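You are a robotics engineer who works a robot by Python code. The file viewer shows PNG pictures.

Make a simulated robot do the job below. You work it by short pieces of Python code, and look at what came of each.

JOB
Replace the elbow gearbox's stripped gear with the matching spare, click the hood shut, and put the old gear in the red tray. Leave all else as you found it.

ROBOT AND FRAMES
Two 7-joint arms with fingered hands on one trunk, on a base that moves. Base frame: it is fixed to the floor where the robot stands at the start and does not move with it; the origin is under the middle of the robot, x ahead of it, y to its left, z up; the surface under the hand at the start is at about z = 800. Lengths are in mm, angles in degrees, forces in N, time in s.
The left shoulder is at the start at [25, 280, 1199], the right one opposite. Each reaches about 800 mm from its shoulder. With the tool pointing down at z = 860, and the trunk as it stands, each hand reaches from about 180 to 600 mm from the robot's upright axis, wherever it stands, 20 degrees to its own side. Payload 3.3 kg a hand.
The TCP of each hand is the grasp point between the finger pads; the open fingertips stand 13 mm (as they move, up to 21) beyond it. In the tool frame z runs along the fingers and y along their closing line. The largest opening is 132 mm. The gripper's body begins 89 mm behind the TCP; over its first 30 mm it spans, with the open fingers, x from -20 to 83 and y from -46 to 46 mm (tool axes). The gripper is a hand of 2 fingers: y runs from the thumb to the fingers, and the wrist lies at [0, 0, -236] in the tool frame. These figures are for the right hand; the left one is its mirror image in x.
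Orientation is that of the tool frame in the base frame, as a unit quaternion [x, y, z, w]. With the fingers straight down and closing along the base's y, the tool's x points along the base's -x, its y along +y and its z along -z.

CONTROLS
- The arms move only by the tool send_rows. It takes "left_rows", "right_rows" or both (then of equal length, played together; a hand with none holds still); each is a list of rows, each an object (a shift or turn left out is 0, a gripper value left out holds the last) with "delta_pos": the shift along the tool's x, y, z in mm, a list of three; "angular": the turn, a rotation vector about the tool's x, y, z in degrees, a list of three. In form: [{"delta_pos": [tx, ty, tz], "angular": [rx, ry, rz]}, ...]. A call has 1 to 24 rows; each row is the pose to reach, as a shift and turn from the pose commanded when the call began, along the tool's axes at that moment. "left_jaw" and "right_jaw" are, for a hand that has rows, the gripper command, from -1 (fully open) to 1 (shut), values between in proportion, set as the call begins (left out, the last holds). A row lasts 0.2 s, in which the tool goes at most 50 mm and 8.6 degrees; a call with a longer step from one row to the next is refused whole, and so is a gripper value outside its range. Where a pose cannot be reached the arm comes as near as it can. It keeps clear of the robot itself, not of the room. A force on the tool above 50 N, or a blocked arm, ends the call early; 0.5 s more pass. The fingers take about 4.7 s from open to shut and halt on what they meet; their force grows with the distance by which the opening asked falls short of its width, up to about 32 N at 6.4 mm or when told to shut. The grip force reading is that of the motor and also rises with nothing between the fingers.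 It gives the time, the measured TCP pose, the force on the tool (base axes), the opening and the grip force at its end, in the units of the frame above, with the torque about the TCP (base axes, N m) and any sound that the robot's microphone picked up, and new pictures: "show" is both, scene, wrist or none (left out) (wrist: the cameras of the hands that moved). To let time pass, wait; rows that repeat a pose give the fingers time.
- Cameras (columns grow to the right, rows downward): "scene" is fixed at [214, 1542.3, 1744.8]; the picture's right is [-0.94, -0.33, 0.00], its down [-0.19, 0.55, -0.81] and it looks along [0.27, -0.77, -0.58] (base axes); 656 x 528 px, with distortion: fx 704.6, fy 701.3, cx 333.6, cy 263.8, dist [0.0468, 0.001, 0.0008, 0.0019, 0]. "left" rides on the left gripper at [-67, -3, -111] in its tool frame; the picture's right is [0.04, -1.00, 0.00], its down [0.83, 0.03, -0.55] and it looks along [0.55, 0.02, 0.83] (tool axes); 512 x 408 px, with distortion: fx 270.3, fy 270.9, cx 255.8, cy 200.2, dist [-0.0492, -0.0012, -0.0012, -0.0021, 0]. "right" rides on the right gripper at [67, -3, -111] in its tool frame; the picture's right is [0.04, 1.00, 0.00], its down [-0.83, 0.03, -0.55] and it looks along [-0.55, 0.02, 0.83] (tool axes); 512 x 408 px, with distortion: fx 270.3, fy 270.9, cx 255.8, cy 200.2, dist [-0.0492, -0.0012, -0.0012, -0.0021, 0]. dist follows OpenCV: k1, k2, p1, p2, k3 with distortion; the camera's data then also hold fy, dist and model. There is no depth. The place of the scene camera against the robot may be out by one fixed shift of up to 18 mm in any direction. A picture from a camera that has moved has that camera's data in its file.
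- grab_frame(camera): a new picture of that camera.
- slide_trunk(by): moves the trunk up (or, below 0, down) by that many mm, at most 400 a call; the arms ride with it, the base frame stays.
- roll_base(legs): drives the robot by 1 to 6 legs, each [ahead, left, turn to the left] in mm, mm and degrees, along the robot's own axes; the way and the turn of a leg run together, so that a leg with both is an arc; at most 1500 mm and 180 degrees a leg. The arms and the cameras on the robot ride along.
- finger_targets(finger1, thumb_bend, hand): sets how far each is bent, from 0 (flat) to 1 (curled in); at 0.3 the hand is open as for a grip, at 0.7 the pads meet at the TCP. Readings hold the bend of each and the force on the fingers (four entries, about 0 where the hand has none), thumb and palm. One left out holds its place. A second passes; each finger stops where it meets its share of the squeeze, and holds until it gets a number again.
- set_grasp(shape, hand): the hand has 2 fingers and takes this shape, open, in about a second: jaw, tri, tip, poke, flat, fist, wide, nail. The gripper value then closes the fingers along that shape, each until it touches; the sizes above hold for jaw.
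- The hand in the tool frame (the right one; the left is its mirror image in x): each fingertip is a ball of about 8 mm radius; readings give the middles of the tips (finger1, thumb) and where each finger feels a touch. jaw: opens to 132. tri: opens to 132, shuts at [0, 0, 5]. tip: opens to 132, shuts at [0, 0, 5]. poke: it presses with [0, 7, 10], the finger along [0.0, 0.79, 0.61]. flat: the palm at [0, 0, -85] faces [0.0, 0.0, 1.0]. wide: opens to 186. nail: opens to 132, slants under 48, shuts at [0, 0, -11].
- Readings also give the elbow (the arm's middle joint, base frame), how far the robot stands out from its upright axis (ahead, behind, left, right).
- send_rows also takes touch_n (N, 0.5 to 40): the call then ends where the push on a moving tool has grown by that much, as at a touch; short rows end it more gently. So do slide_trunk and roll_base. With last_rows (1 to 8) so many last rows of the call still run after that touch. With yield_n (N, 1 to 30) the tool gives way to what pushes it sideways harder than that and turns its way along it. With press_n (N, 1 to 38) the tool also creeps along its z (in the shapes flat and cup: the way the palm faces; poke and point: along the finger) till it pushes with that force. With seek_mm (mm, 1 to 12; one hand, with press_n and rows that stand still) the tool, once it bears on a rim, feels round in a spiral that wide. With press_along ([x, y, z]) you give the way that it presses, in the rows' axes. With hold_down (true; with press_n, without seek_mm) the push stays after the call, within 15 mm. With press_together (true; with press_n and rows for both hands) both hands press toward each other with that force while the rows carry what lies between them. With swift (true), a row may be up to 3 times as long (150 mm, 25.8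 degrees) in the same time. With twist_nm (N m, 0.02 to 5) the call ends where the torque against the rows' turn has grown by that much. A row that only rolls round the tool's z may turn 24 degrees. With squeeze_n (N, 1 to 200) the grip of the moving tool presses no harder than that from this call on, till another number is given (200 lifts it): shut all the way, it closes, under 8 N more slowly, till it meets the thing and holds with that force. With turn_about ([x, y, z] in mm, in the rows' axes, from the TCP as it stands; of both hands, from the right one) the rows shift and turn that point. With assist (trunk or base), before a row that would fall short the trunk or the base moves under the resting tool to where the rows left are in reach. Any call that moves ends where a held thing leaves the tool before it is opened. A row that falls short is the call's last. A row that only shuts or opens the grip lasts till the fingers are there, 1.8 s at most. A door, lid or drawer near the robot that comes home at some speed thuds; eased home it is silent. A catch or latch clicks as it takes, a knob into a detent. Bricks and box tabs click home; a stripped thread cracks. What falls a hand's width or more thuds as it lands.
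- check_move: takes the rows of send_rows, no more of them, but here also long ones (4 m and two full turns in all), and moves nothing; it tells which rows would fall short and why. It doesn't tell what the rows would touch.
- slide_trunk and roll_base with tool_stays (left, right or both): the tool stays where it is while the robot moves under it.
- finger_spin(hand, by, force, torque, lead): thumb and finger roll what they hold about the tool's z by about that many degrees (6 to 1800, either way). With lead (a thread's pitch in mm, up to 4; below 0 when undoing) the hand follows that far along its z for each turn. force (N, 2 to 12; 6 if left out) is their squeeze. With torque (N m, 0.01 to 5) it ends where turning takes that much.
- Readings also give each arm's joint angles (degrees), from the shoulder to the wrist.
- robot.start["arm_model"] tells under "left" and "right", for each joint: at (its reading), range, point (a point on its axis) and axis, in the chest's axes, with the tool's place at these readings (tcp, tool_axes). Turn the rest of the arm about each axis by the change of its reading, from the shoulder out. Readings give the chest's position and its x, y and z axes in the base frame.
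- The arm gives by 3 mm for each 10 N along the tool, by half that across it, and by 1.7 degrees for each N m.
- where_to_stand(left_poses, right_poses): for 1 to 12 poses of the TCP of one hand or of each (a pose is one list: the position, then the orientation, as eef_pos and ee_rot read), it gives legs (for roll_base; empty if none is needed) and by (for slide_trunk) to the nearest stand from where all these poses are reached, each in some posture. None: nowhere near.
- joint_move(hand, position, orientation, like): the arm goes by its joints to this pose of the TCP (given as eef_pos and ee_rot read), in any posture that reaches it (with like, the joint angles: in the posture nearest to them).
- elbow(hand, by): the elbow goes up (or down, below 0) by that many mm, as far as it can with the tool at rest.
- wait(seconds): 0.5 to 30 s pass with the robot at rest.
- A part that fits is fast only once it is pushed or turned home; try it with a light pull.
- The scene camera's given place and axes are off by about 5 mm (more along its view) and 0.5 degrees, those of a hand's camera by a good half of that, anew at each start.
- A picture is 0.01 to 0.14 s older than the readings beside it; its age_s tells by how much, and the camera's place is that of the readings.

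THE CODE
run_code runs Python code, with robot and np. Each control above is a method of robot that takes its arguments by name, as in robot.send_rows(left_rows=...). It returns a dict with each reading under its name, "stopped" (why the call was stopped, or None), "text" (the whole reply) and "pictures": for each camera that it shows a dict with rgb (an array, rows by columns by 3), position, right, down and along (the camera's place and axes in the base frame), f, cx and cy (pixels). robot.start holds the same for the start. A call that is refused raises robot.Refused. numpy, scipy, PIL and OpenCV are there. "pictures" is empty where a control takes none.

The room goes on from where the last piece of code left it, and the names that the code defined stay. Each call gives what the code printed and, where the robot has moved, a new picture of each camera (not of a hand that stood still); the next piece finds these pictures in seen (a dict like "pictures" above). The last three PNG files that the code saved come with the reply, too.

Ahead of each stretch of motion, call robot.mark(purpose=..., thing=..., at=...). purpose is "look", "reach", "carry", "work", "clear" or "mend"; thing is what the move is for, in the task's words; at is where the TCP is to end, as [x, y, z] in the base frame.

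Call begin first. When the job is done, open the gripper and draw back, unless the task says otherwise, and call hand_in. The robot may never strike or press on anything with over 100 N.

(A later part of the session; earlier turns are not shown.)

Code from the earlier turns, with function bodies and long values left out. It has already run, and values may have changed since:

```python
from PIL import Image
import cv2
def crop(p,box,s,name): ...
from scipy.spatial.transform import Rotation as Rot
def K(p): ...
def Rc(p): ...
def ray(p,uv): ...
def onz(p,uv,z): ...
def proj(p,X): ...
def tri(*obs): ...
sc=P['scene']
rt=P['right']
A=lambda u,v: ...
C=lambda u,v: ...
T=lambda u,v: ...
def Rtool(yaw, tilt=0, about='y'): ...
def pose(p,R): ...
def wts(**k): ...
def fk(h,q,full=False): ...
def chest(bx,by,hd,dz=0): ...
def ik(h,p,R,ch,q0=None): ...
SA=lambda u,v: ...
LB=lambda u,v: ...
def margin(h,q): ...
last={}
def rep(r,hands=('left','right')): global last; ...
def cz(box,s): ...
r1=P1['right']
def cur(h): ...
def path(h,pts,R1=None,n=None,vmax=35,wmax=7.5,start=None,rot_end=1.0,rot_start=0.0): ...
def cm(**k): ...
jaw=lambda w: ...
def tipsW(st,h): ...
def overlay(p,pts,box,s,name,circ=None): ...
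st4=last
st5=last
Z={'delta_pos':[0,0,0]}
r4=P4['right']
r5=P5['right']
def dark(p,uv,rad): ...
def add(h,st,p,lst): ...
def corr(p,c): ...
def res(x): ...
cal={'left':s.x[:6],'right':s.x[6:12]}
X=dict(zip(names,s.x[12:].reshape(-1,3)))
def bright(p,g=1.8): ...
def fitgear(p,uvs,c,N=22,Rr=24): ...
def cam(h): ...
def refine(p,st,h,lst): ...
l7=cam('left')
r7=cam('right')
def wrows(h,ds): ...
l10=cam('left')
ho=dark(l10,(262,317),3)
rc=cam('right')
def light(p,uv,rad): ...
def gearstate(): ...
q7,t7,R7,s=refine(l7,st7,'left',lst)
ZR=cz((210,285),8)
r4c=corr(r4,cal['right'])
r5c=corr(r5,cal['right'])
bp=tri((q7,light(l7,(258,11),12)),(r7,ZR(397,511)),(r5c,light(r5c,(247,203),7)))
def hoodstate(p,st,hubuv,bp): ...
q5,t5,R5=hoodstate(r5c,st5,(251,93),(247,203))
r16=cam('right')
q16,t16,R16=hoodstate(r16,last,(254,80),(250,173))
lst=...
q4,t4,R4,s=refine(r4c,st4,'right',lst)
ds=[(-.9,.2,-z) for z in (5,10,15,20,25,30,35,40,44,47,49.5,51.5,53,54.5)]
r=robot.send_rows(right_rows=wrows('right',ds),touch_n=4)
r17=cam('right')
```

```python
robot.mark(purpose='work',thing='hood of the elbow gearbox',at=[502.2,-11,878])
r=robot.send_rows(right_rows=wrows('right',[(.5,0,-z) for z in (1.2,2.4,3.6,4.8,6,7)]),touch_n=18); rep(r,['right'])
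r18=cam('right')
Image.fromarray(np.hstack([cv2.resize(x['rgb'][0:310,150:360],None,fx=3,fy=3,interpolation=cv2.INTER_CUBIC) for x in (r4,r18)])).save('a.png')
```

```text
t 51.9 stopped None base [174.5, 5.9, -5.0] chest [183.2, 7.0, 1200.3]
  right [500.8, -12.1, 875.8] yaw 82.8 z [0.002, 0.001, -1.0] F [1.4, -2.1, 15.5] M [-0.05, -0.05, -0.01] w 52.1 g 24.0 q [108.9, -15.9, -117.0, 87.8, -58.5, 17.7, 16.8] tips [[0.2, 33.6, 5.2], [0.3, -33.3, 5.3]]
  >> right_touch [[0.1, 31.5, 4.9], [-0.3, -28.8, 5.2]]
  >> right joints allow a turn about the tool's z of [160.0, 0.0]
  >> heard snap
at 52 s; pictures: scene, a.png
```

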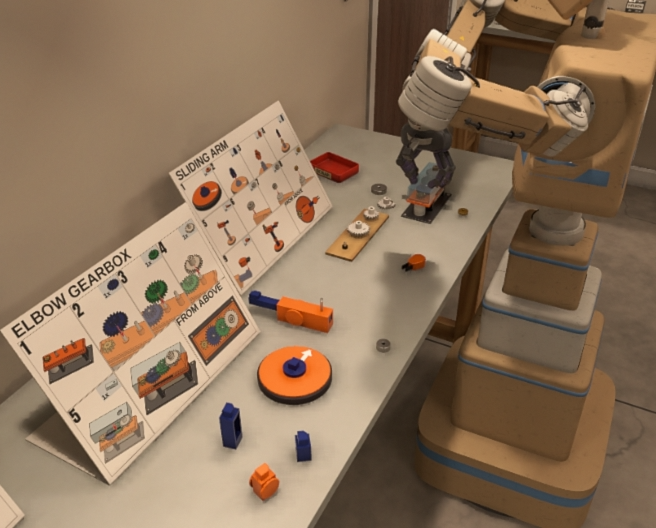

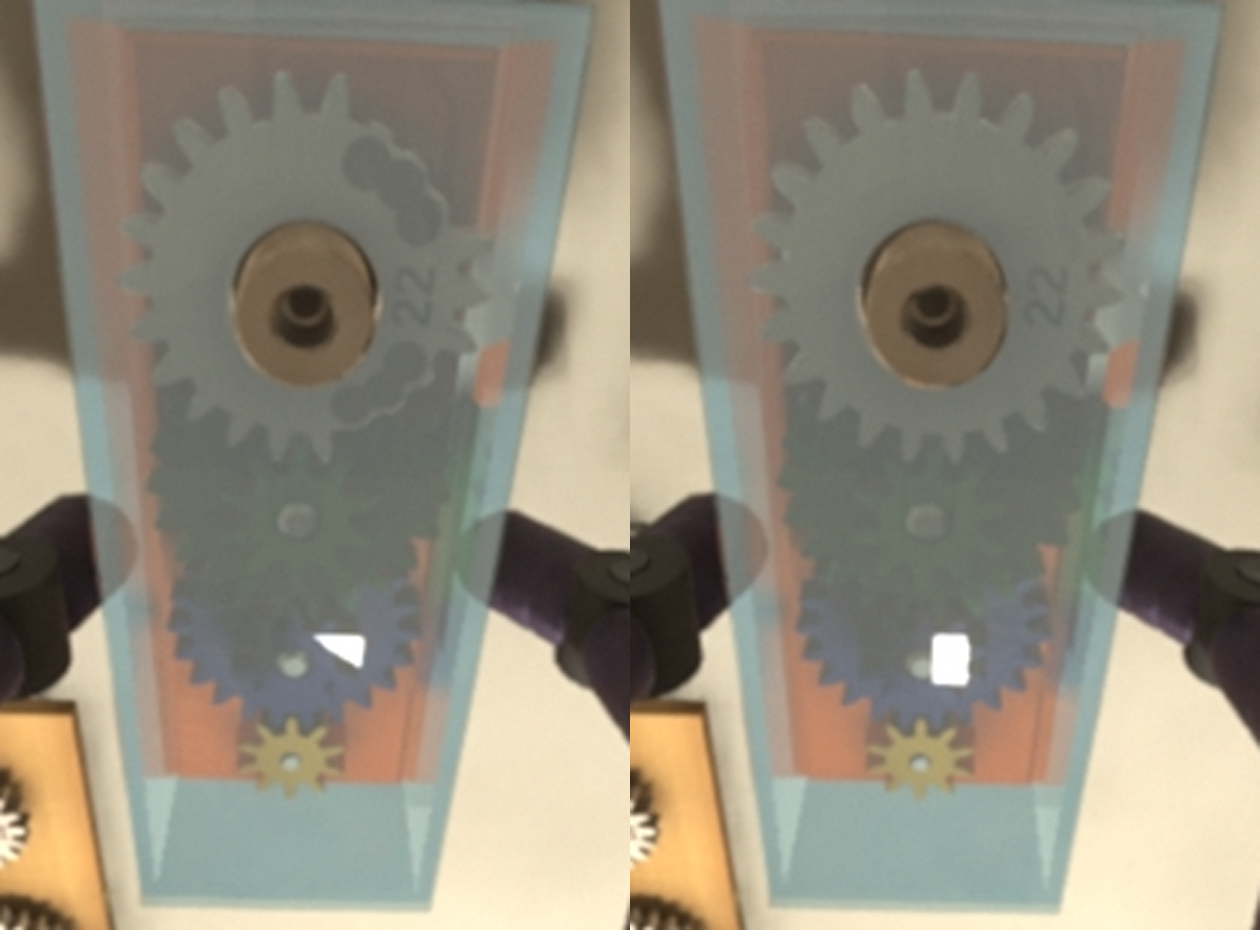

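```python
robot.mark(purpose='work',thing='hood of the elbow gearbox (light pull check)',at=[501.5,-11.5,879])
r=robot.send_rows(right_rows=wrows('right',[(0,0,z) for z in (3,5.2,6.3,6.3)])); rep(r,['right'])
r19=cam('right')
print([np.round(light(x,(246,253),4),2) for x in (r4,r17,r18,r19)],[np.round(dark(x,(388,143),8),2) for x in (r4,r17,r18,r19)])
```

```text
t 52.7 stopped None base [174.6, 6.0, -5.0] chest [185.2, 8.8, 1200.4]
  right [501.7, -11.0, 878.2] yaw 82.8 z [0.0, 0.0, -1.0] F [1.7, -1.8, -1.3] M [0.0, -0.02, 0.0] w 52.1 g 23.6 q [109.1, -15.8, -116.7, 88.1, -58.7, 17.8, 17.0] tips [[0.2, 33.6, 5.2], [0.3, -33.3, 5.3]]
  >> right_touch [[0.2, 30.8, 5.2], [0.0, -29.0, 5.2]]
  >> right joints allow a turn about the tool's z of [160.0, 0.0]
[array([246.63, 254.47]), array([245.42, 252.48]), array([246.38, 255.03]), array([246.05, 254.18])] [array([388.46, 142.98]), array([386.86, 141.74]), array([388.97, 143.13]), array([387.99, 142.8 ])]
at 53 s; pictures: scene
```

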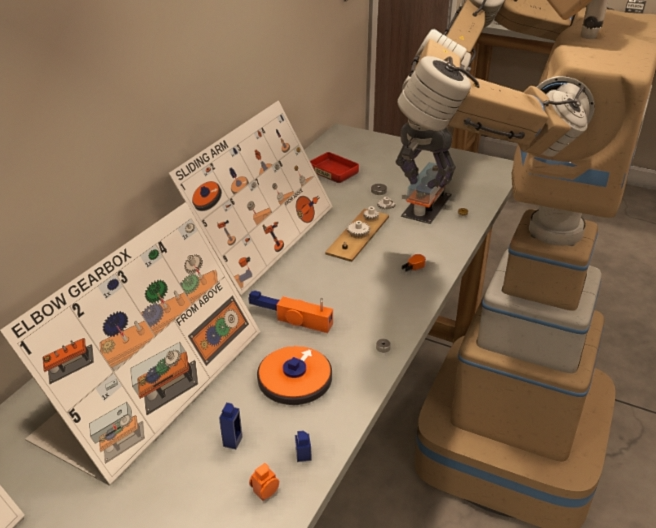

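```python
r=robot.send_rows(right_rows=wrows('right',[(0,0,z) for z in (1.1,1.1,1.1)])); rep(r,['right'])
r20=cam('right'); print(np.round(light(r20,(246,253),4),2),np.round(dark(r20,(388,143),8),2))
lc=cam('left'); r1c=corr(r1,cal['right']); rtc=corr(rt,cal['right'])
c=np.array([onz(r1c,uv,826) for uv in [(333,251),(380,263),(344,305),(300,296)]]); print(c,c.mean(0))
c=np.array([onz(rtc,T(*uv),826) for uv in [(410,245),(722,322),(480,548),(200,485)]]); print(c,c.mean(0))
G=X['old']
for yaw,tl in [(80,-30),(80,-35),(80,-40),(70,-35)]:
    print('pick',yaw,tl,cm(right_rows=path('right',[(505,-12,915),(595,-5,900),G],Rtool(yaw,tl),n=16)))
for tp in [(775,-103,830),(790,-108,830)]:
  for yaw,tl in [(15,-30),(15,-35),(15,-40),(30,-35),(30,-40)]:
    print('tray',tp,yaw,tl,cm(right_rows=path('right',[(505,-12,915),(700,-70,880),tp],Rtool(yaw,tl),n=20)))
```

```text
t 53.4 stopped None base [174.6, 6.0, -5.0] chest [185.5, 8.9, 1200.4]
  right [501.6, -11.0, 878.5] yaw 82.8 z [0.0, 0.0, -1.0] F [2.8, 0.0, -4.5] M [0.0, -0.06, 0.01] w 52.1 g 24.0 q [109.1, -15.8, -116.7, 88.2, -58.8, 17.8, 17.0] tips [[0.2, 33.6, 5.2], [0.3, -33.3, 5.3]]
  >> left_mean force [0.06, -0.39, 0.31]
  >> right_mean force [2.73, -1.21, -3.99]
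  >> right_touch [[-0.7, 29.8, 5.1], [-0.4, -29.2, 5.5]]
  >> right joints allow a turn about the tool's z of [160.0, 0.0]
[245.81 253.77] [387.72 142.64]
[[ 725.14 -122.26  826.  ]
 [ 754.99  -46.1   826.  ]
 [ 856.18  -87.38  826.  ]
 [ 826.01 -165.84  826.  ]] [ 790.58 -105.39  826.  ]
[[ 722.96 -122.96  826.  ]
 [ 752.18  -45.47  826.  ]
 [ 857.65  -88.34  826.  ]
 [ 827.53 -163.98  826.  ]] [ 790.08 -105.19  826.  ]
pick 80 -30 every row is in reach
pick 80 -35 every row is in reach
pick 80 -40 every row is in reach
pick 70 -35 every row is in reach
tray (775, -103, 830) 15 -30 every row is in reach
tray (775, -103, 830) 15 -35 every row is in reach
tray (775, -103, 830) 15 -40 every row is in reach
tray (775, -103, 830) 30 -35 every row is in reach
tray (775, -103, 830) 30 -40 every row is in reach
tray (790, -108, 830) 15 -30 every row is in reach
tray (790, -108, 830) 15 -35 every row is in reach
tray (790, -108, 830) 15 -40 every row is in reach
tray (790, -108, 830) 30 -35 every row is in reach
tray (790, -108, 830) 30 -40 every row is in reach
at 53 s; pictures: scene
```

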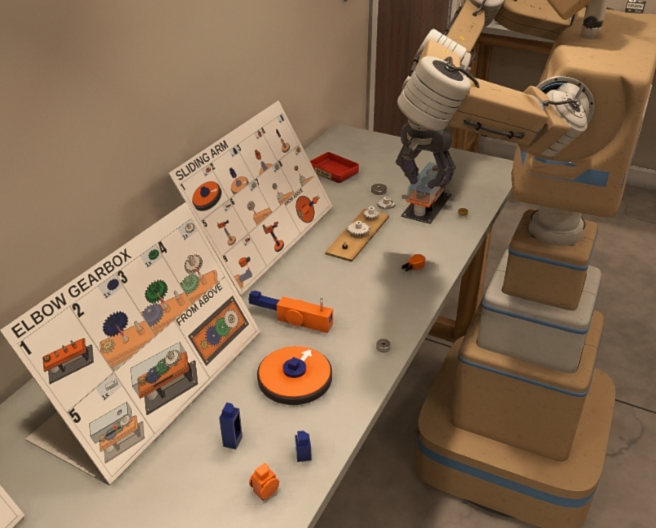

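```python
robot.mark(purpose='clear',thing='hood of the elbow gearbox',at=[502,-11,908])
r=robot.send_rows(right_rows=wrows('right',[(.3,0,z) for z in (-1,-1,-1,3,11,21,30)]),right_jaw=jaw(70)); rep(r,['right'])
RP=Rtool(103,-32)
gp_=X['old']+[0,0,-3.8]-RP.apply([0,0,5]); print(gp_)
rr=path('right',[(550,-6,918),(598,6,893),gp_+[2,-6,24]],RP,n=11,rot_end=.9)
c=cm(right_rows=rr); print(c)
if c.startswith('every') and r['right_width']>62:
    robot.mark(purpose='reach',thing='old gear',at=(gp_+[2,-6,24]).tolist())
    r=robot.send_rows(right_rows=rr,right_jaw=jaw(28)); rep(r,['right'])
```

```text
t 55.3 stopped None base [174.6, 5.9, -5.0] chest [184.7, 9.0, 1200.5]
  right [503.0, -12.3, 909.1] yaw 82.8 z [0.0, 0.003, -1.0] F [0.1, -0.5, -0.6] M [0.02, 0.01, -0.01] w 70.5 g 0.0 q [113.2, -14.3, -113.5, 89.3, -60.9, 21.2, 16.9] tips [[1.1, 43.3, 4.9], [-0.3, -44.3, 4.6]]
  >> right joints allow a turn about the tool's z of [160.0, -10.0]
[601.39  16.52 822.17]
every row is in reach
t 57.8 stopped None base [174.6, 5.9, -5.0] chest [185.2, 8.4, 1200.5]
  right [602.3, 10.5, 845.4] yaw 103.3 z [-0.125, 0.516, -0.847] F [0.5, -0.3, 0.2] M [-0.04, 0.03, -0.04] w 27.7 g 0.0 q [92.3, -2.9, -122.9, 59.9, -31.8, 35.4, -28.2] tips [[-0.2, 21.1, 4.6], [-0.1, -22.1, 4.8]]
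  >> right joints allow a turn about the tool's z of [260.0, -160.0]
at 58 s; pictures: scene, right
```

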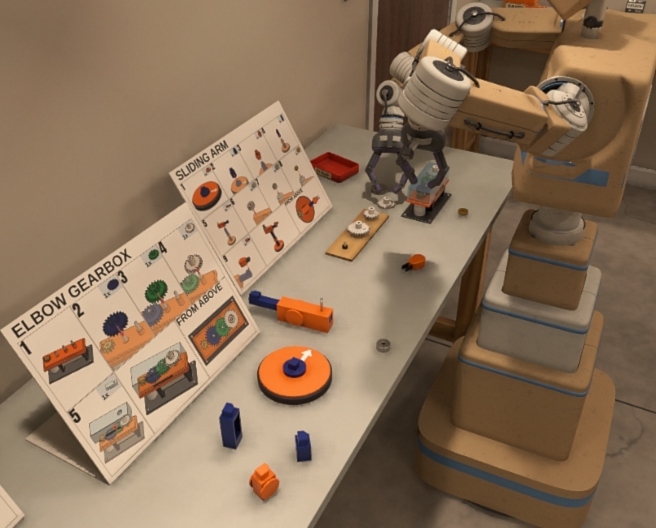

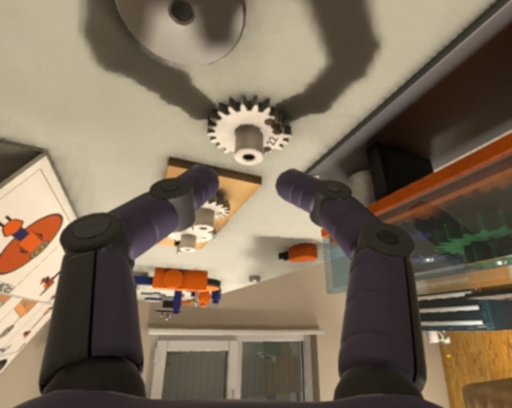

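```python
r21=cam('right'); ho2=dark(r21,(249,157),7)
q,t,R,s=refine(r21,last,'right',[('old',ho2),('grey',dark(r21,(181,12),18))]); print(ho2,proj(r21,X['old']),t,s.x,s.fun[:4]*.3)
d=gp_-t; print(d)
rr=wrows('right',[d*[.4,.4,.2],d*[.85,.85,.55],d*[1,1,.85],d])
robot.mark(purpose='reach',thing='old gear',at=gp_.tolist())
r=robot.send_rows(right_rows=rr); rep(r,['right'])
r22=cam('right'); ho3=dark(r22,proj(r22,X['old'])[0],7)
q,t,R,s=refine(r22,last,'right',[('old',ho3),('grey',dark(r22,proj(r22,X['grey'])[0],18))]); print(ho3,t,gp_-t,s.fun[:4]*.3)
overlay(r22,list(tipsW(last,'right')),(170,110,330,230),6,'a.png',8)
```

```text
(np.float64(248.36985951889133), np.float64(156.8022565858235)) [[250.29 157.21]] [601.67  10.21 845.93] [-0.63 -0.29  0.53 -0.16 -0.19  0.63] [ 0.63 -0.21 -0.36  0.14]
[ -0.29   6.3  -23.76]
t 58.9 stopped None base [174.6, 5.9, -5.0] chest [185.2, 8.5, 1200.5]
  right [602.5, 16.1, 822.6] yaw 103.3 z [-0.125, 0.516, -0.847] F [1.5, 0.2, -0.6] M [0.01, 0.0, 0.02] w 27.7 g 0.0 q [88.9, -5.1, -124.3, 55.8, -30.6, 35.4, -29.3] tips [[-0.2, 21.1, 4.6], [-0.1, -22.1, 4.8]]
  >> right joints allow a turn about the tool's z of [190.0, -160.0]
(np.float64(247.06697096157188), np.float64(191.35405146930967)) [601.59  15.16 824.06] [-0.2   1.36 -1.89] [ 0.5  -0.1  -0.25  0.08]
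at 59 s; pictures: scene, right, a.png
```

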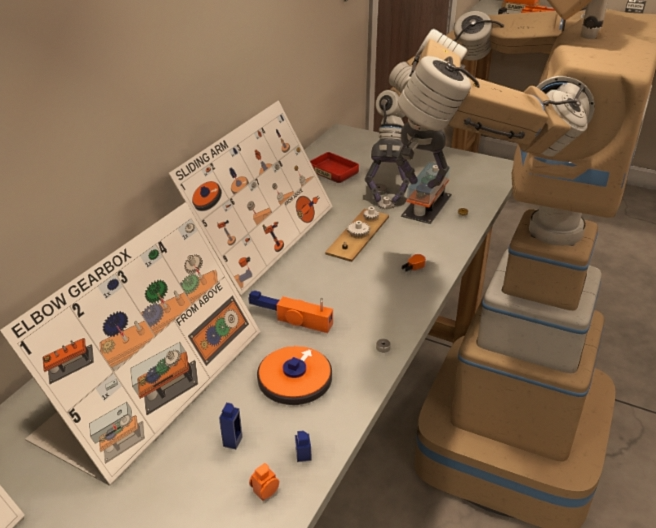

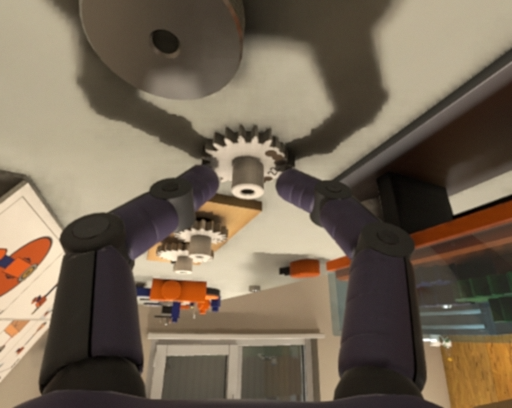

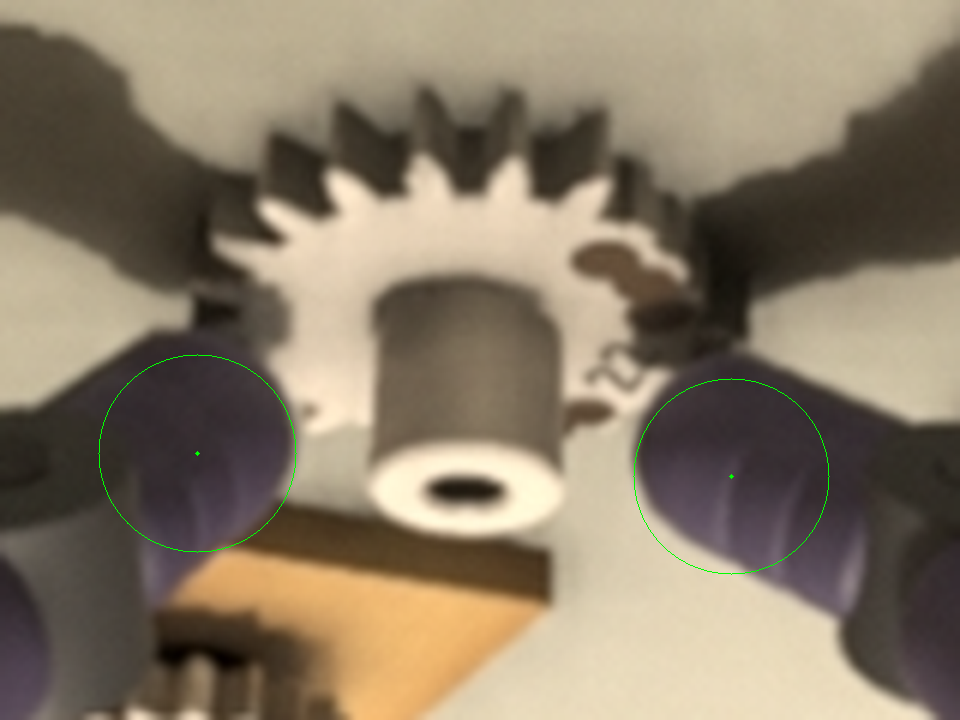

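```python
r=robot.send_rows(right_rows=wrows('right',[(-.2,1,-1.7)]*5),right_jaw=1,squeeze_n=15); rep(r,['right']); print(r['right_finger forces'])
p,Rn=cur('right'); pick_p=p.copy()
RT=Rot.from_euler('z',-80,degrees=True)*Rn
rr=path('right',[p+[1,-1,14],(630,-5,868),(720,-72,878),(780,-103,858)],RT,n=16,rot_start=.08,rot_end=.97)
c=cm(right_rows=rr); print(c)
print(cm(right_rows=rr+path('right',[(780,-103,822)],RT,n=2)[-1:]))
if c.startswith('every') and 9<r['right_width']<17:
    robot.mark(purpose='carry',thing='old gear to the red tray',at=[780,-103,858])
    r=robot.send_rows(right_rows=rr); rep(r,['right'])
```

```text
t 60.0 stopped None base [174.5, 5.9, -5.0] chest [185.1, 8.6, 1200.5]
  right [602.4, 17.3, 821.5] yaw 103.3 z [-0.125, 0.516, -0.847] F [-0.5, 0.5, 0.7] M [0.02, 0.01, 0.0] w 21.3 g 7.1 q [88.6, -5.5, -124.4, 55.1, -30.5, 35.6, -29.3] tips [[-0.1, 18.6, 4.2], [0.5, -17.6, 5.2]]
  >> left_mean force [0.11, 0.14, -0.06]
  >> right_mean force [0.22, 0.08, 1.37]
  >> right_touch [[3.8, 17.8, 13.8], [5.3, -19.7, 14.5]]
  >> right joints allow a turn about the tool's z of [180.0, -160.0]
[6.6, 0.0, 0.1, 0.0, 6.7, 0.1]
every row is in reach
every row is in reach
at 60 s; pictures: scene, right
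```

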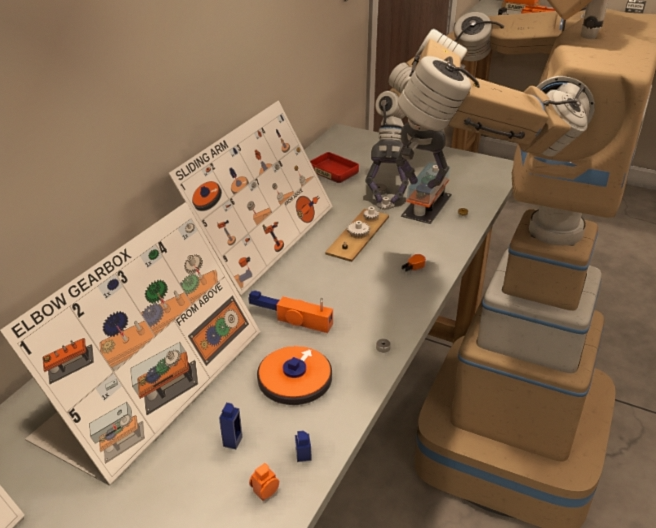

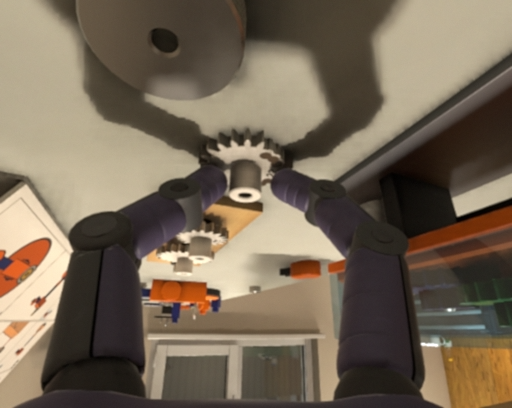

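```python
r23=cam('right'); overlay(r23,list(tipsW(last,'right')),(170,110,330,230),6,'a.png',8)
p,R=cur('right'); print(p+R.apply(last['right_touch']),tipsW(last,'right'))
```

```text
[[584.07  17.21 807.87]
 [620.78  24.93 806.32]] [[583.75  15.29 818.07]
 [618.98  23.61 816.75]]
at 60 s; pictures: a.png
```

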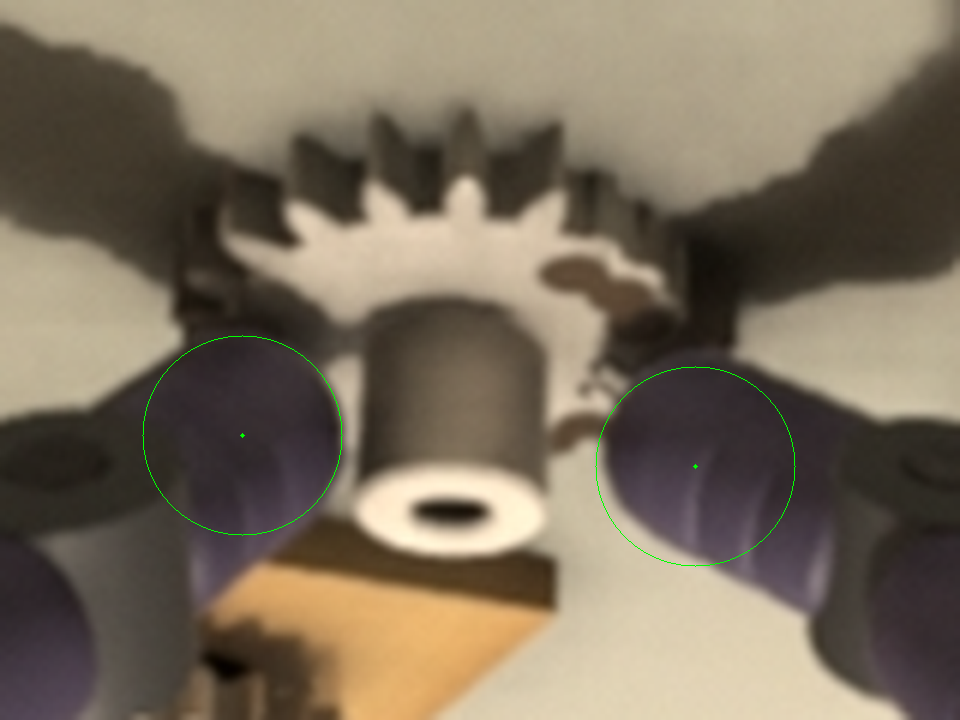

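```python
robot.mark(purpose='mend',thing='old gear',at=[602.4,17.3,823.4])
r=robot.send_rows(right_rows=wrows('right',[(0,0,0),(0,0,1),(0,-.3,2)]),right_jaw=jaw(26)); rep(r,['right'])
robot.mark(purpose='reach',thing='old gear',at=[602.4,17.3,823.4])
r=robot.send_rows(right_rows=[Z],right_jaw=1,squeeze_n=15); rep(r,['right']); print(r['right_finger forces'])
r23=cam('right'); overlay(r23,list(tipsW(last,'right')),(170,110,330,230),6,'a.png',8)
```

```text
t 61.3 stopped None base [174.6, 5.9, -5.0] chest [185.2, 8.5, 1200.5]
  right [600.1, 18.5, 820.6] yaw 103.3 z [-0.125, 0.516, -0.847] F [0.1, -0.1, 0.2] M [0.0, 0.01, -0.02] w 26.1 g 0.0 q [88.8, -5.4, -124.2, 55.6, -30.7, 35.2, -29.1] tips [[0.0, 20.4, 5.2], [0.2, -22.0, 4.8]]
  >> right joints allow a turn about the tool's z of [190.0, -160.0]
t 62.8 stopped None base [174.6, 5.9, -5.0] chest [185.1, 8.5, 1200.5]
  right [602.5, 18.4, 821.8] yaw 103.2 z [-0.124, 0.518, -0.846] F [0.7, -0.4, 0.1] M [0.03, -0.04, -0.02] w 12.8 g 6.6 q [88.8, -5.2, -124.2, 55.8, -30.6, 35.2, -29.2] tips [[-0.2, 11.3, 5.0], [-0.8, -15.4, 3.7]]
  >> left_mean force [0.08, 0.06, -0.25]
  >> right_mean force [-0.09, -0.04, 0.31]
  >> right_touch [[0.1, 5.7, 4.8], [1.1, -11.0, 5.9]]
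  >> right joints allow a turn about the tool's z of [190.0, -160.0]
[6.5, 0.0, 0.1, 0.1, 7.5, 0.0]
at 63 s; pictures: scene, right, a.png
```

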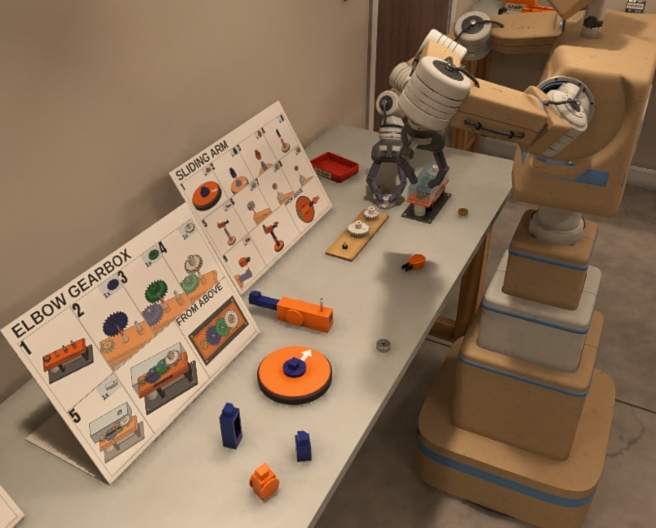

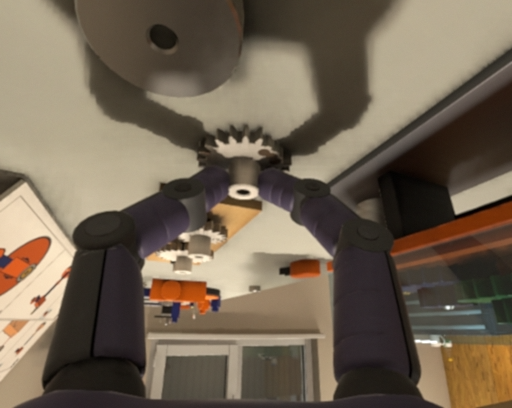

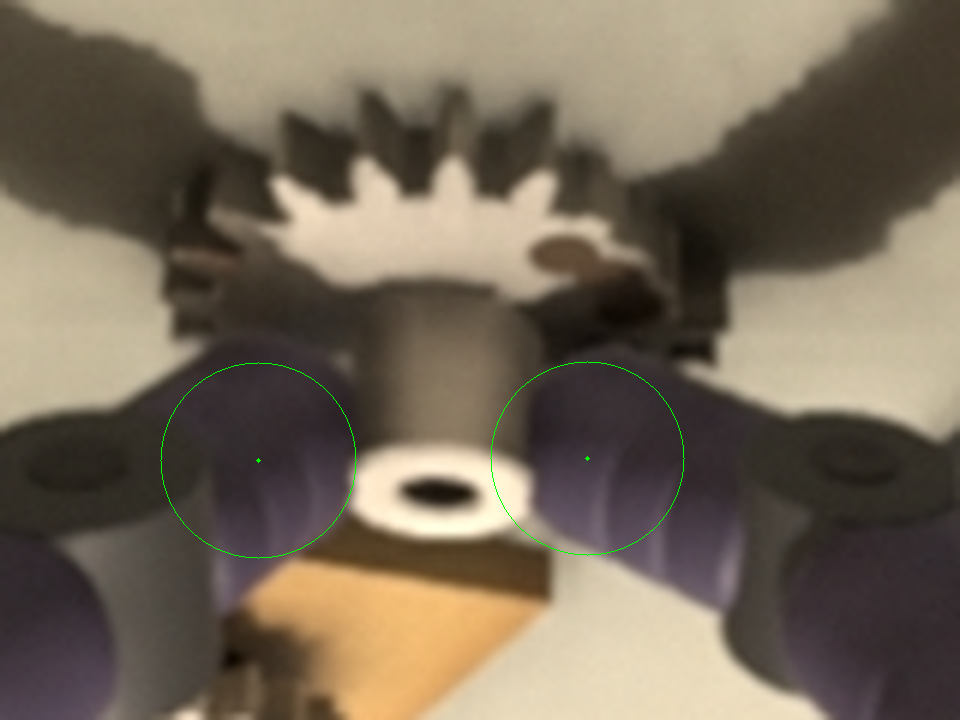

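```python
p,Rn=cur('right'); pick_p=p.copy()
RT=Rot.from_euler('z',-80,degrees=True)*Rn
rr=path('right',[p+[1,-1,14],(630,-5,868),(720,-72,878),(782,-102,856)],RT,n=16,rot_start=.08,rot_end=.97)
c=cm(right_rows=rr); print(c)
if c.startswith('every'):
    robot.mark(purpose='carry',thing='old gear to the red tray',at=[782,-102,856])
    r=robot.send_rows(right_rows=rr); rep(r,['right']); print(r['right_finger forces'])
```

```text
every row is in reach
t 66.5 stopped None base [174.5, 5.9, -5.0] chest [185.0, 7.4, 1201.0]
  right [781.5, -102.0, 856.1] yaw 23.3 z [0.485, 0.21, -0.849] F [-0.1, 0.1, 0.4] M [0.01, 0.0, 0.04] w 11.6 g 6.6 q [87.6, -0.1, -109.7, 46.6, -43.0, -1.8, 23.0] tips [[-0.1, 11.7, 4.9], [-0.8, -15.4, 3.7]]
  >> right_touch [[-0.2, 5.6, 5.8], [0.7, -9.9, 4.4]]
  >> right joints allow a turn about the tool's z of [260.0, -220.0]
[6.1, 0.0, 0.0, 0.0, 6.4, 0.1]
at 66 s; pictures: scene, right
```

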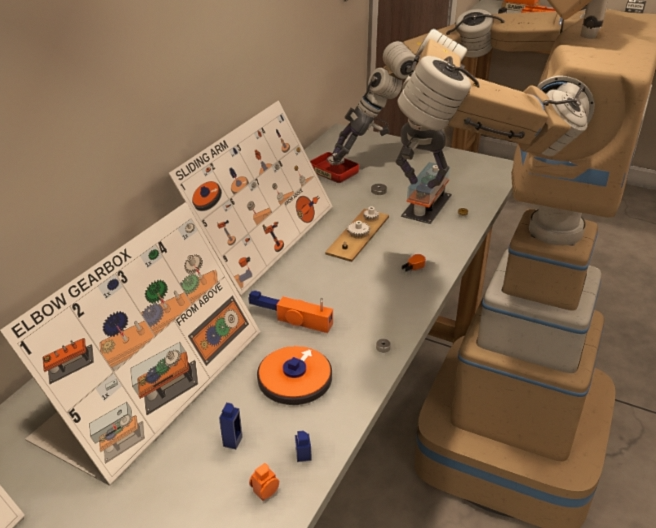

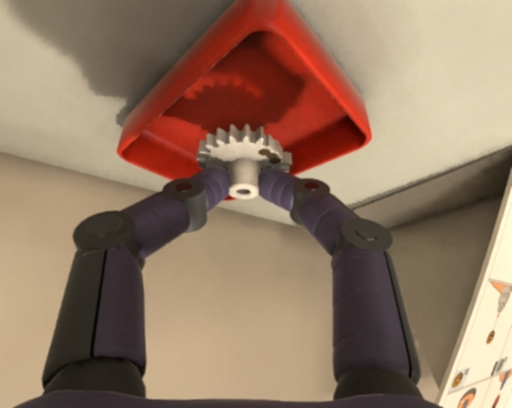

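```python
r24=cam('right'); c=np.array([onz(r24,uv,826) for uv in [(259,24),(372,139),(117,152)]]); print(c,(c[1]+c[2])/2,tipsW(last,'right').mean(0))
rr=wrows('right',[(1,0,-z) for z in (5,10,15,20,24,27,29.5,31.5,33,34.5,36)])
print(cm(right_rows=rr))
robot.mark(purpose='carry',thing='old gear into the red tray',at=[783,-102,825])
r=robot.send_rows(right_rows=rr,touch_n=2.2); rep(r,['right']); print(r['right_finger forces'])
```

```text
[[ 727.76 -122.07  826.  ]
 [ 755.69  -42.02  826.  ]
 [ 831.27 -164.69  826.  ]] [ 793.48 -103.36  826.  ] [ 784.67 -102.65  852.68]
every row is in reach
t 69.0 stopped stopped in row 10 (right hand): the force on the tool changed by as much as was asked; the commanded pose now lies on the row's line, as far along as the tool got base [174.6, 5.9, -5.0] chest [184.9, 7.5, 1201.0]
  right [782.6, -102.1, 825.4] yaw 23.3 z [0.487, 0.208, -0.848] F [0.5, -0.7, 0.2] M [0.02, 0.01, 0.03] w 10.9 g 8.9 q [83.2, -2.8, -111.3, 39.9, -39.6, -0.5, 20.4] tips [[-0.2, 11.2, 4.8], [-0.3, -15.5, 4.8]]
  >> right_touch [[-0.2, 6.1, 5.4], [-0.5, -10.4, 4.9]]
  >> right joints allow a turn about the tool's z of [260.0, -220.0]
  >> stopped in row 10 (right hand) the force on the tool changed by as much as was asked; the commanded pose now lies on the row's line, as far along as the tool got
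[8.5, 0.1, 0.0, 0.1, 8.8, 0.0]
at 69 s; pictures: scene, right
```

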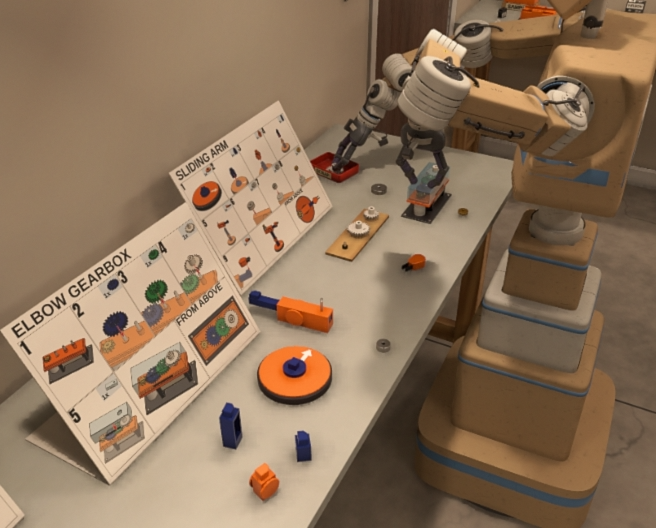

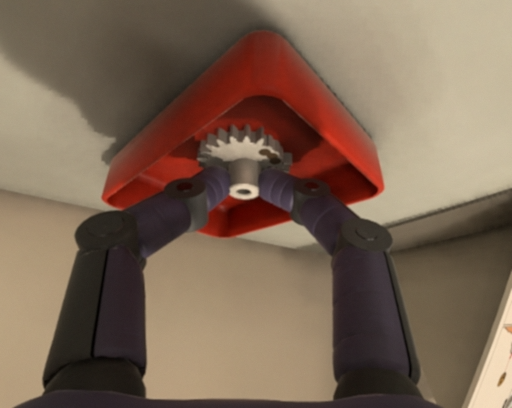

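```python
robot.mark(purpose='clear',thing='old gear',at=[540,-200,1000])
r=robot.send_rows(right_rows=[Z],right_jaw=jaw(23)); rep(r,['right'])
p,_=cur('right')
rr=path('right',[p+[-4,-2,28],(700,-135,935),(540,-200,1000)],Rtool(25),n=13,rot_start=.2)
ll=[Z]*len(rr)
c=cm(right_rows=rr); print(c)
if c.startswith('every') and r['right_width']>19:
    r=robot.send_rows(right_rows=rr,left_rows=ll,right_jaw=-1,left_jaw=-1); rep(r)
rf=cam('right'); lfin=cam('left'); sf=robot.grab_frame(camera='scene')['pictures']['scene']
Image.fromarray(np.hstack([cv2.resize(x['rgb'][135:285,300:480],None,fx=4,fy=4,interpolation=cv2.INTER_CUBIC) for x in (sc,sf)])).save('a.png')
crop(rf,(150,40,512,340),3,'b.png')
```

```text
t 70.7 stopped None base [174.6, 5.9, -5.0] chest [185.0, 7.4, 1201.0]
  right [781.8, -101.7, 825.6] yaw 23.3 z [0.487, 0.21, -0.848] F [0.5, 0.1, -0.8] M [0.0, 0.01, -0.01] w 22.2 g 0.0 q [83.3, -2.4, -111.1, 40.7, -39.6, -0.9, 20.6] tips [[0.4, 18.6, 4.7], [0.1, -20.3, 5.7]]
  >> left_mean force [-0.05, 0.2, -0.05]
  >> right_mean force [0.09, -0.12, 0.17]
  >> right joints allow a turn about the tool's z of [260.0, -220.0]
every row is in reach
t 74.3 stopped None base [174.5, 5.9, -5.0] chest [182.9, 7.0, 1201.4]
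  left [469.5, 228.0, 1006.1] yaw 83.1 z [-0.023, -0.188, -0.982] F [-0.3, -0.5, 0.6] M [0.02, -0.04, 0.02] w 131.4 g 0.1 q [127.2, 52.7, -104.2, 139.1, -71.6, 25.6, -1.6] tips [[0.1, 73.6, 5.9], [-0.3, -75.2, 5.4]]
  right [539.9, -199.5, 1001.6] yaw 24.7 z [0.006, -0.001, -1.0] F [1.2, -0.3, -0.2] M [-0.02, 0.01, -0.03] w 131.5 g 0.0 q [124.4, 19.2, -113.1, 104.6, -70.9, 26.7, 54.0] tips [[0.0, 74.2, 4.8], [0.1, -75.6, 3.9]]
  >> left joints allow a turn about the tool's z of [170.0, -170.0]
  >> right joints allow a turn about the tool's z of [120.0, -230.0]
at 74 s; pictures: scene, right, left, a.png, b.png
```

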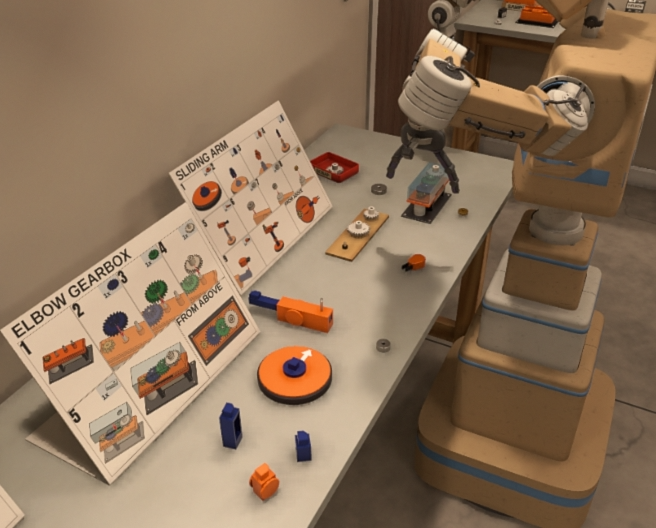

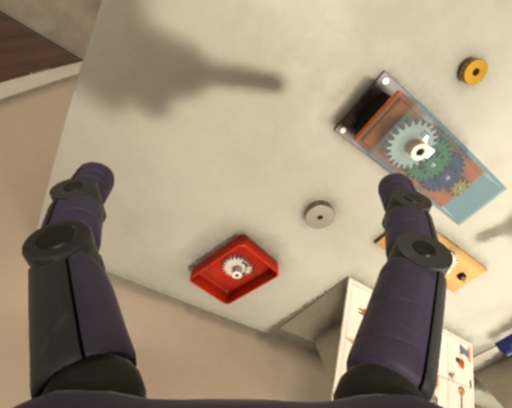

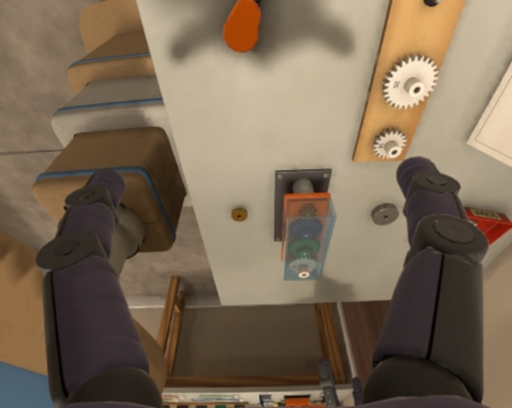

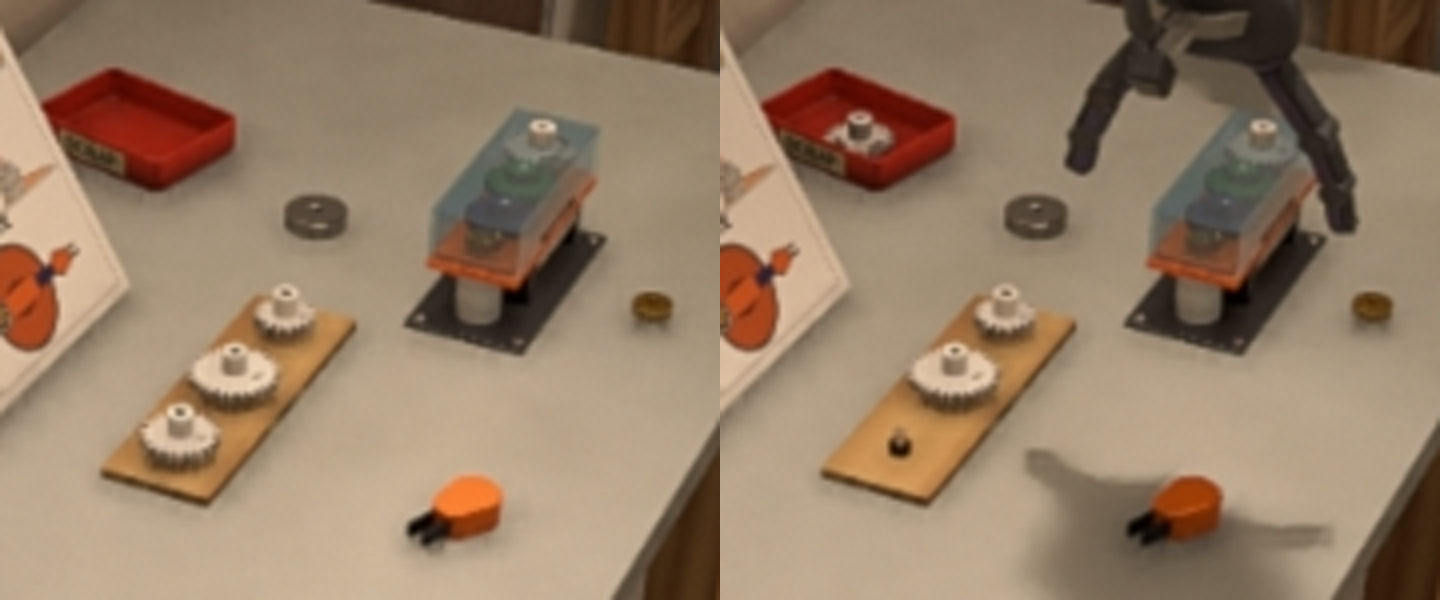

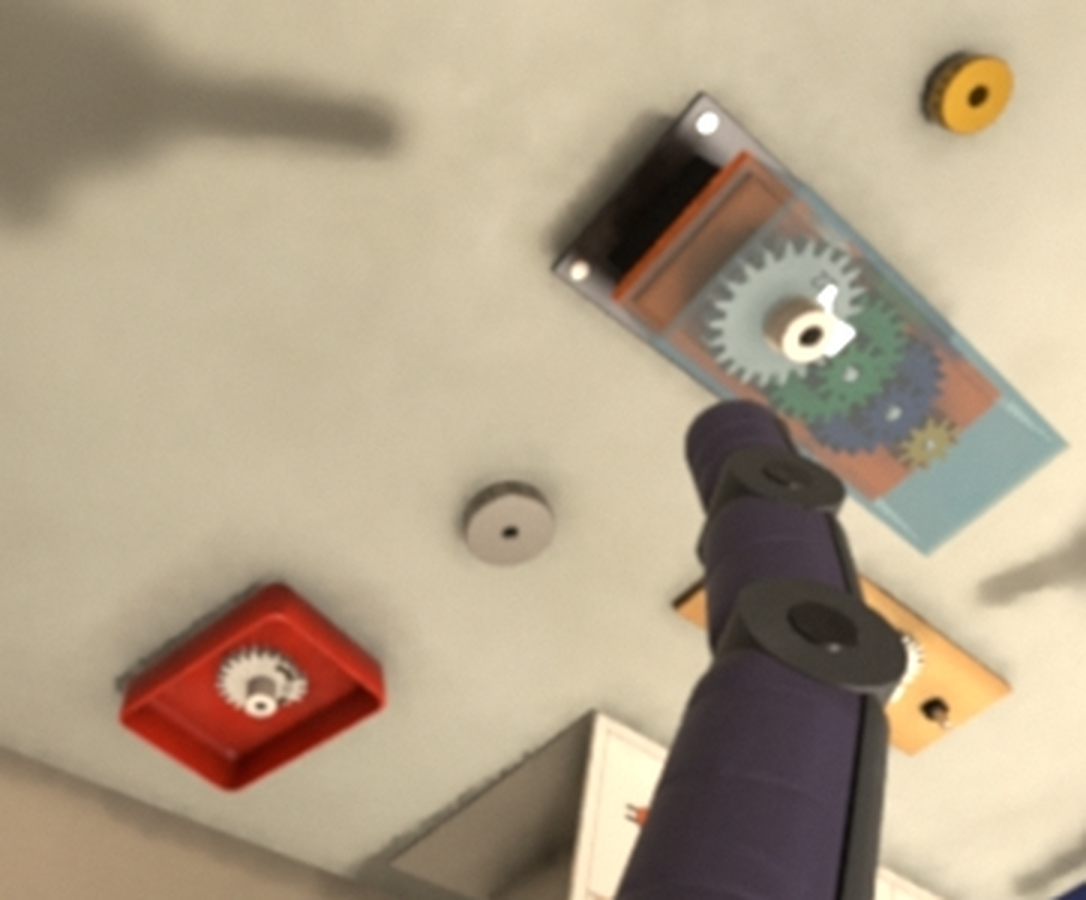

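Request:
hand_in()

```text
Handed in.
```

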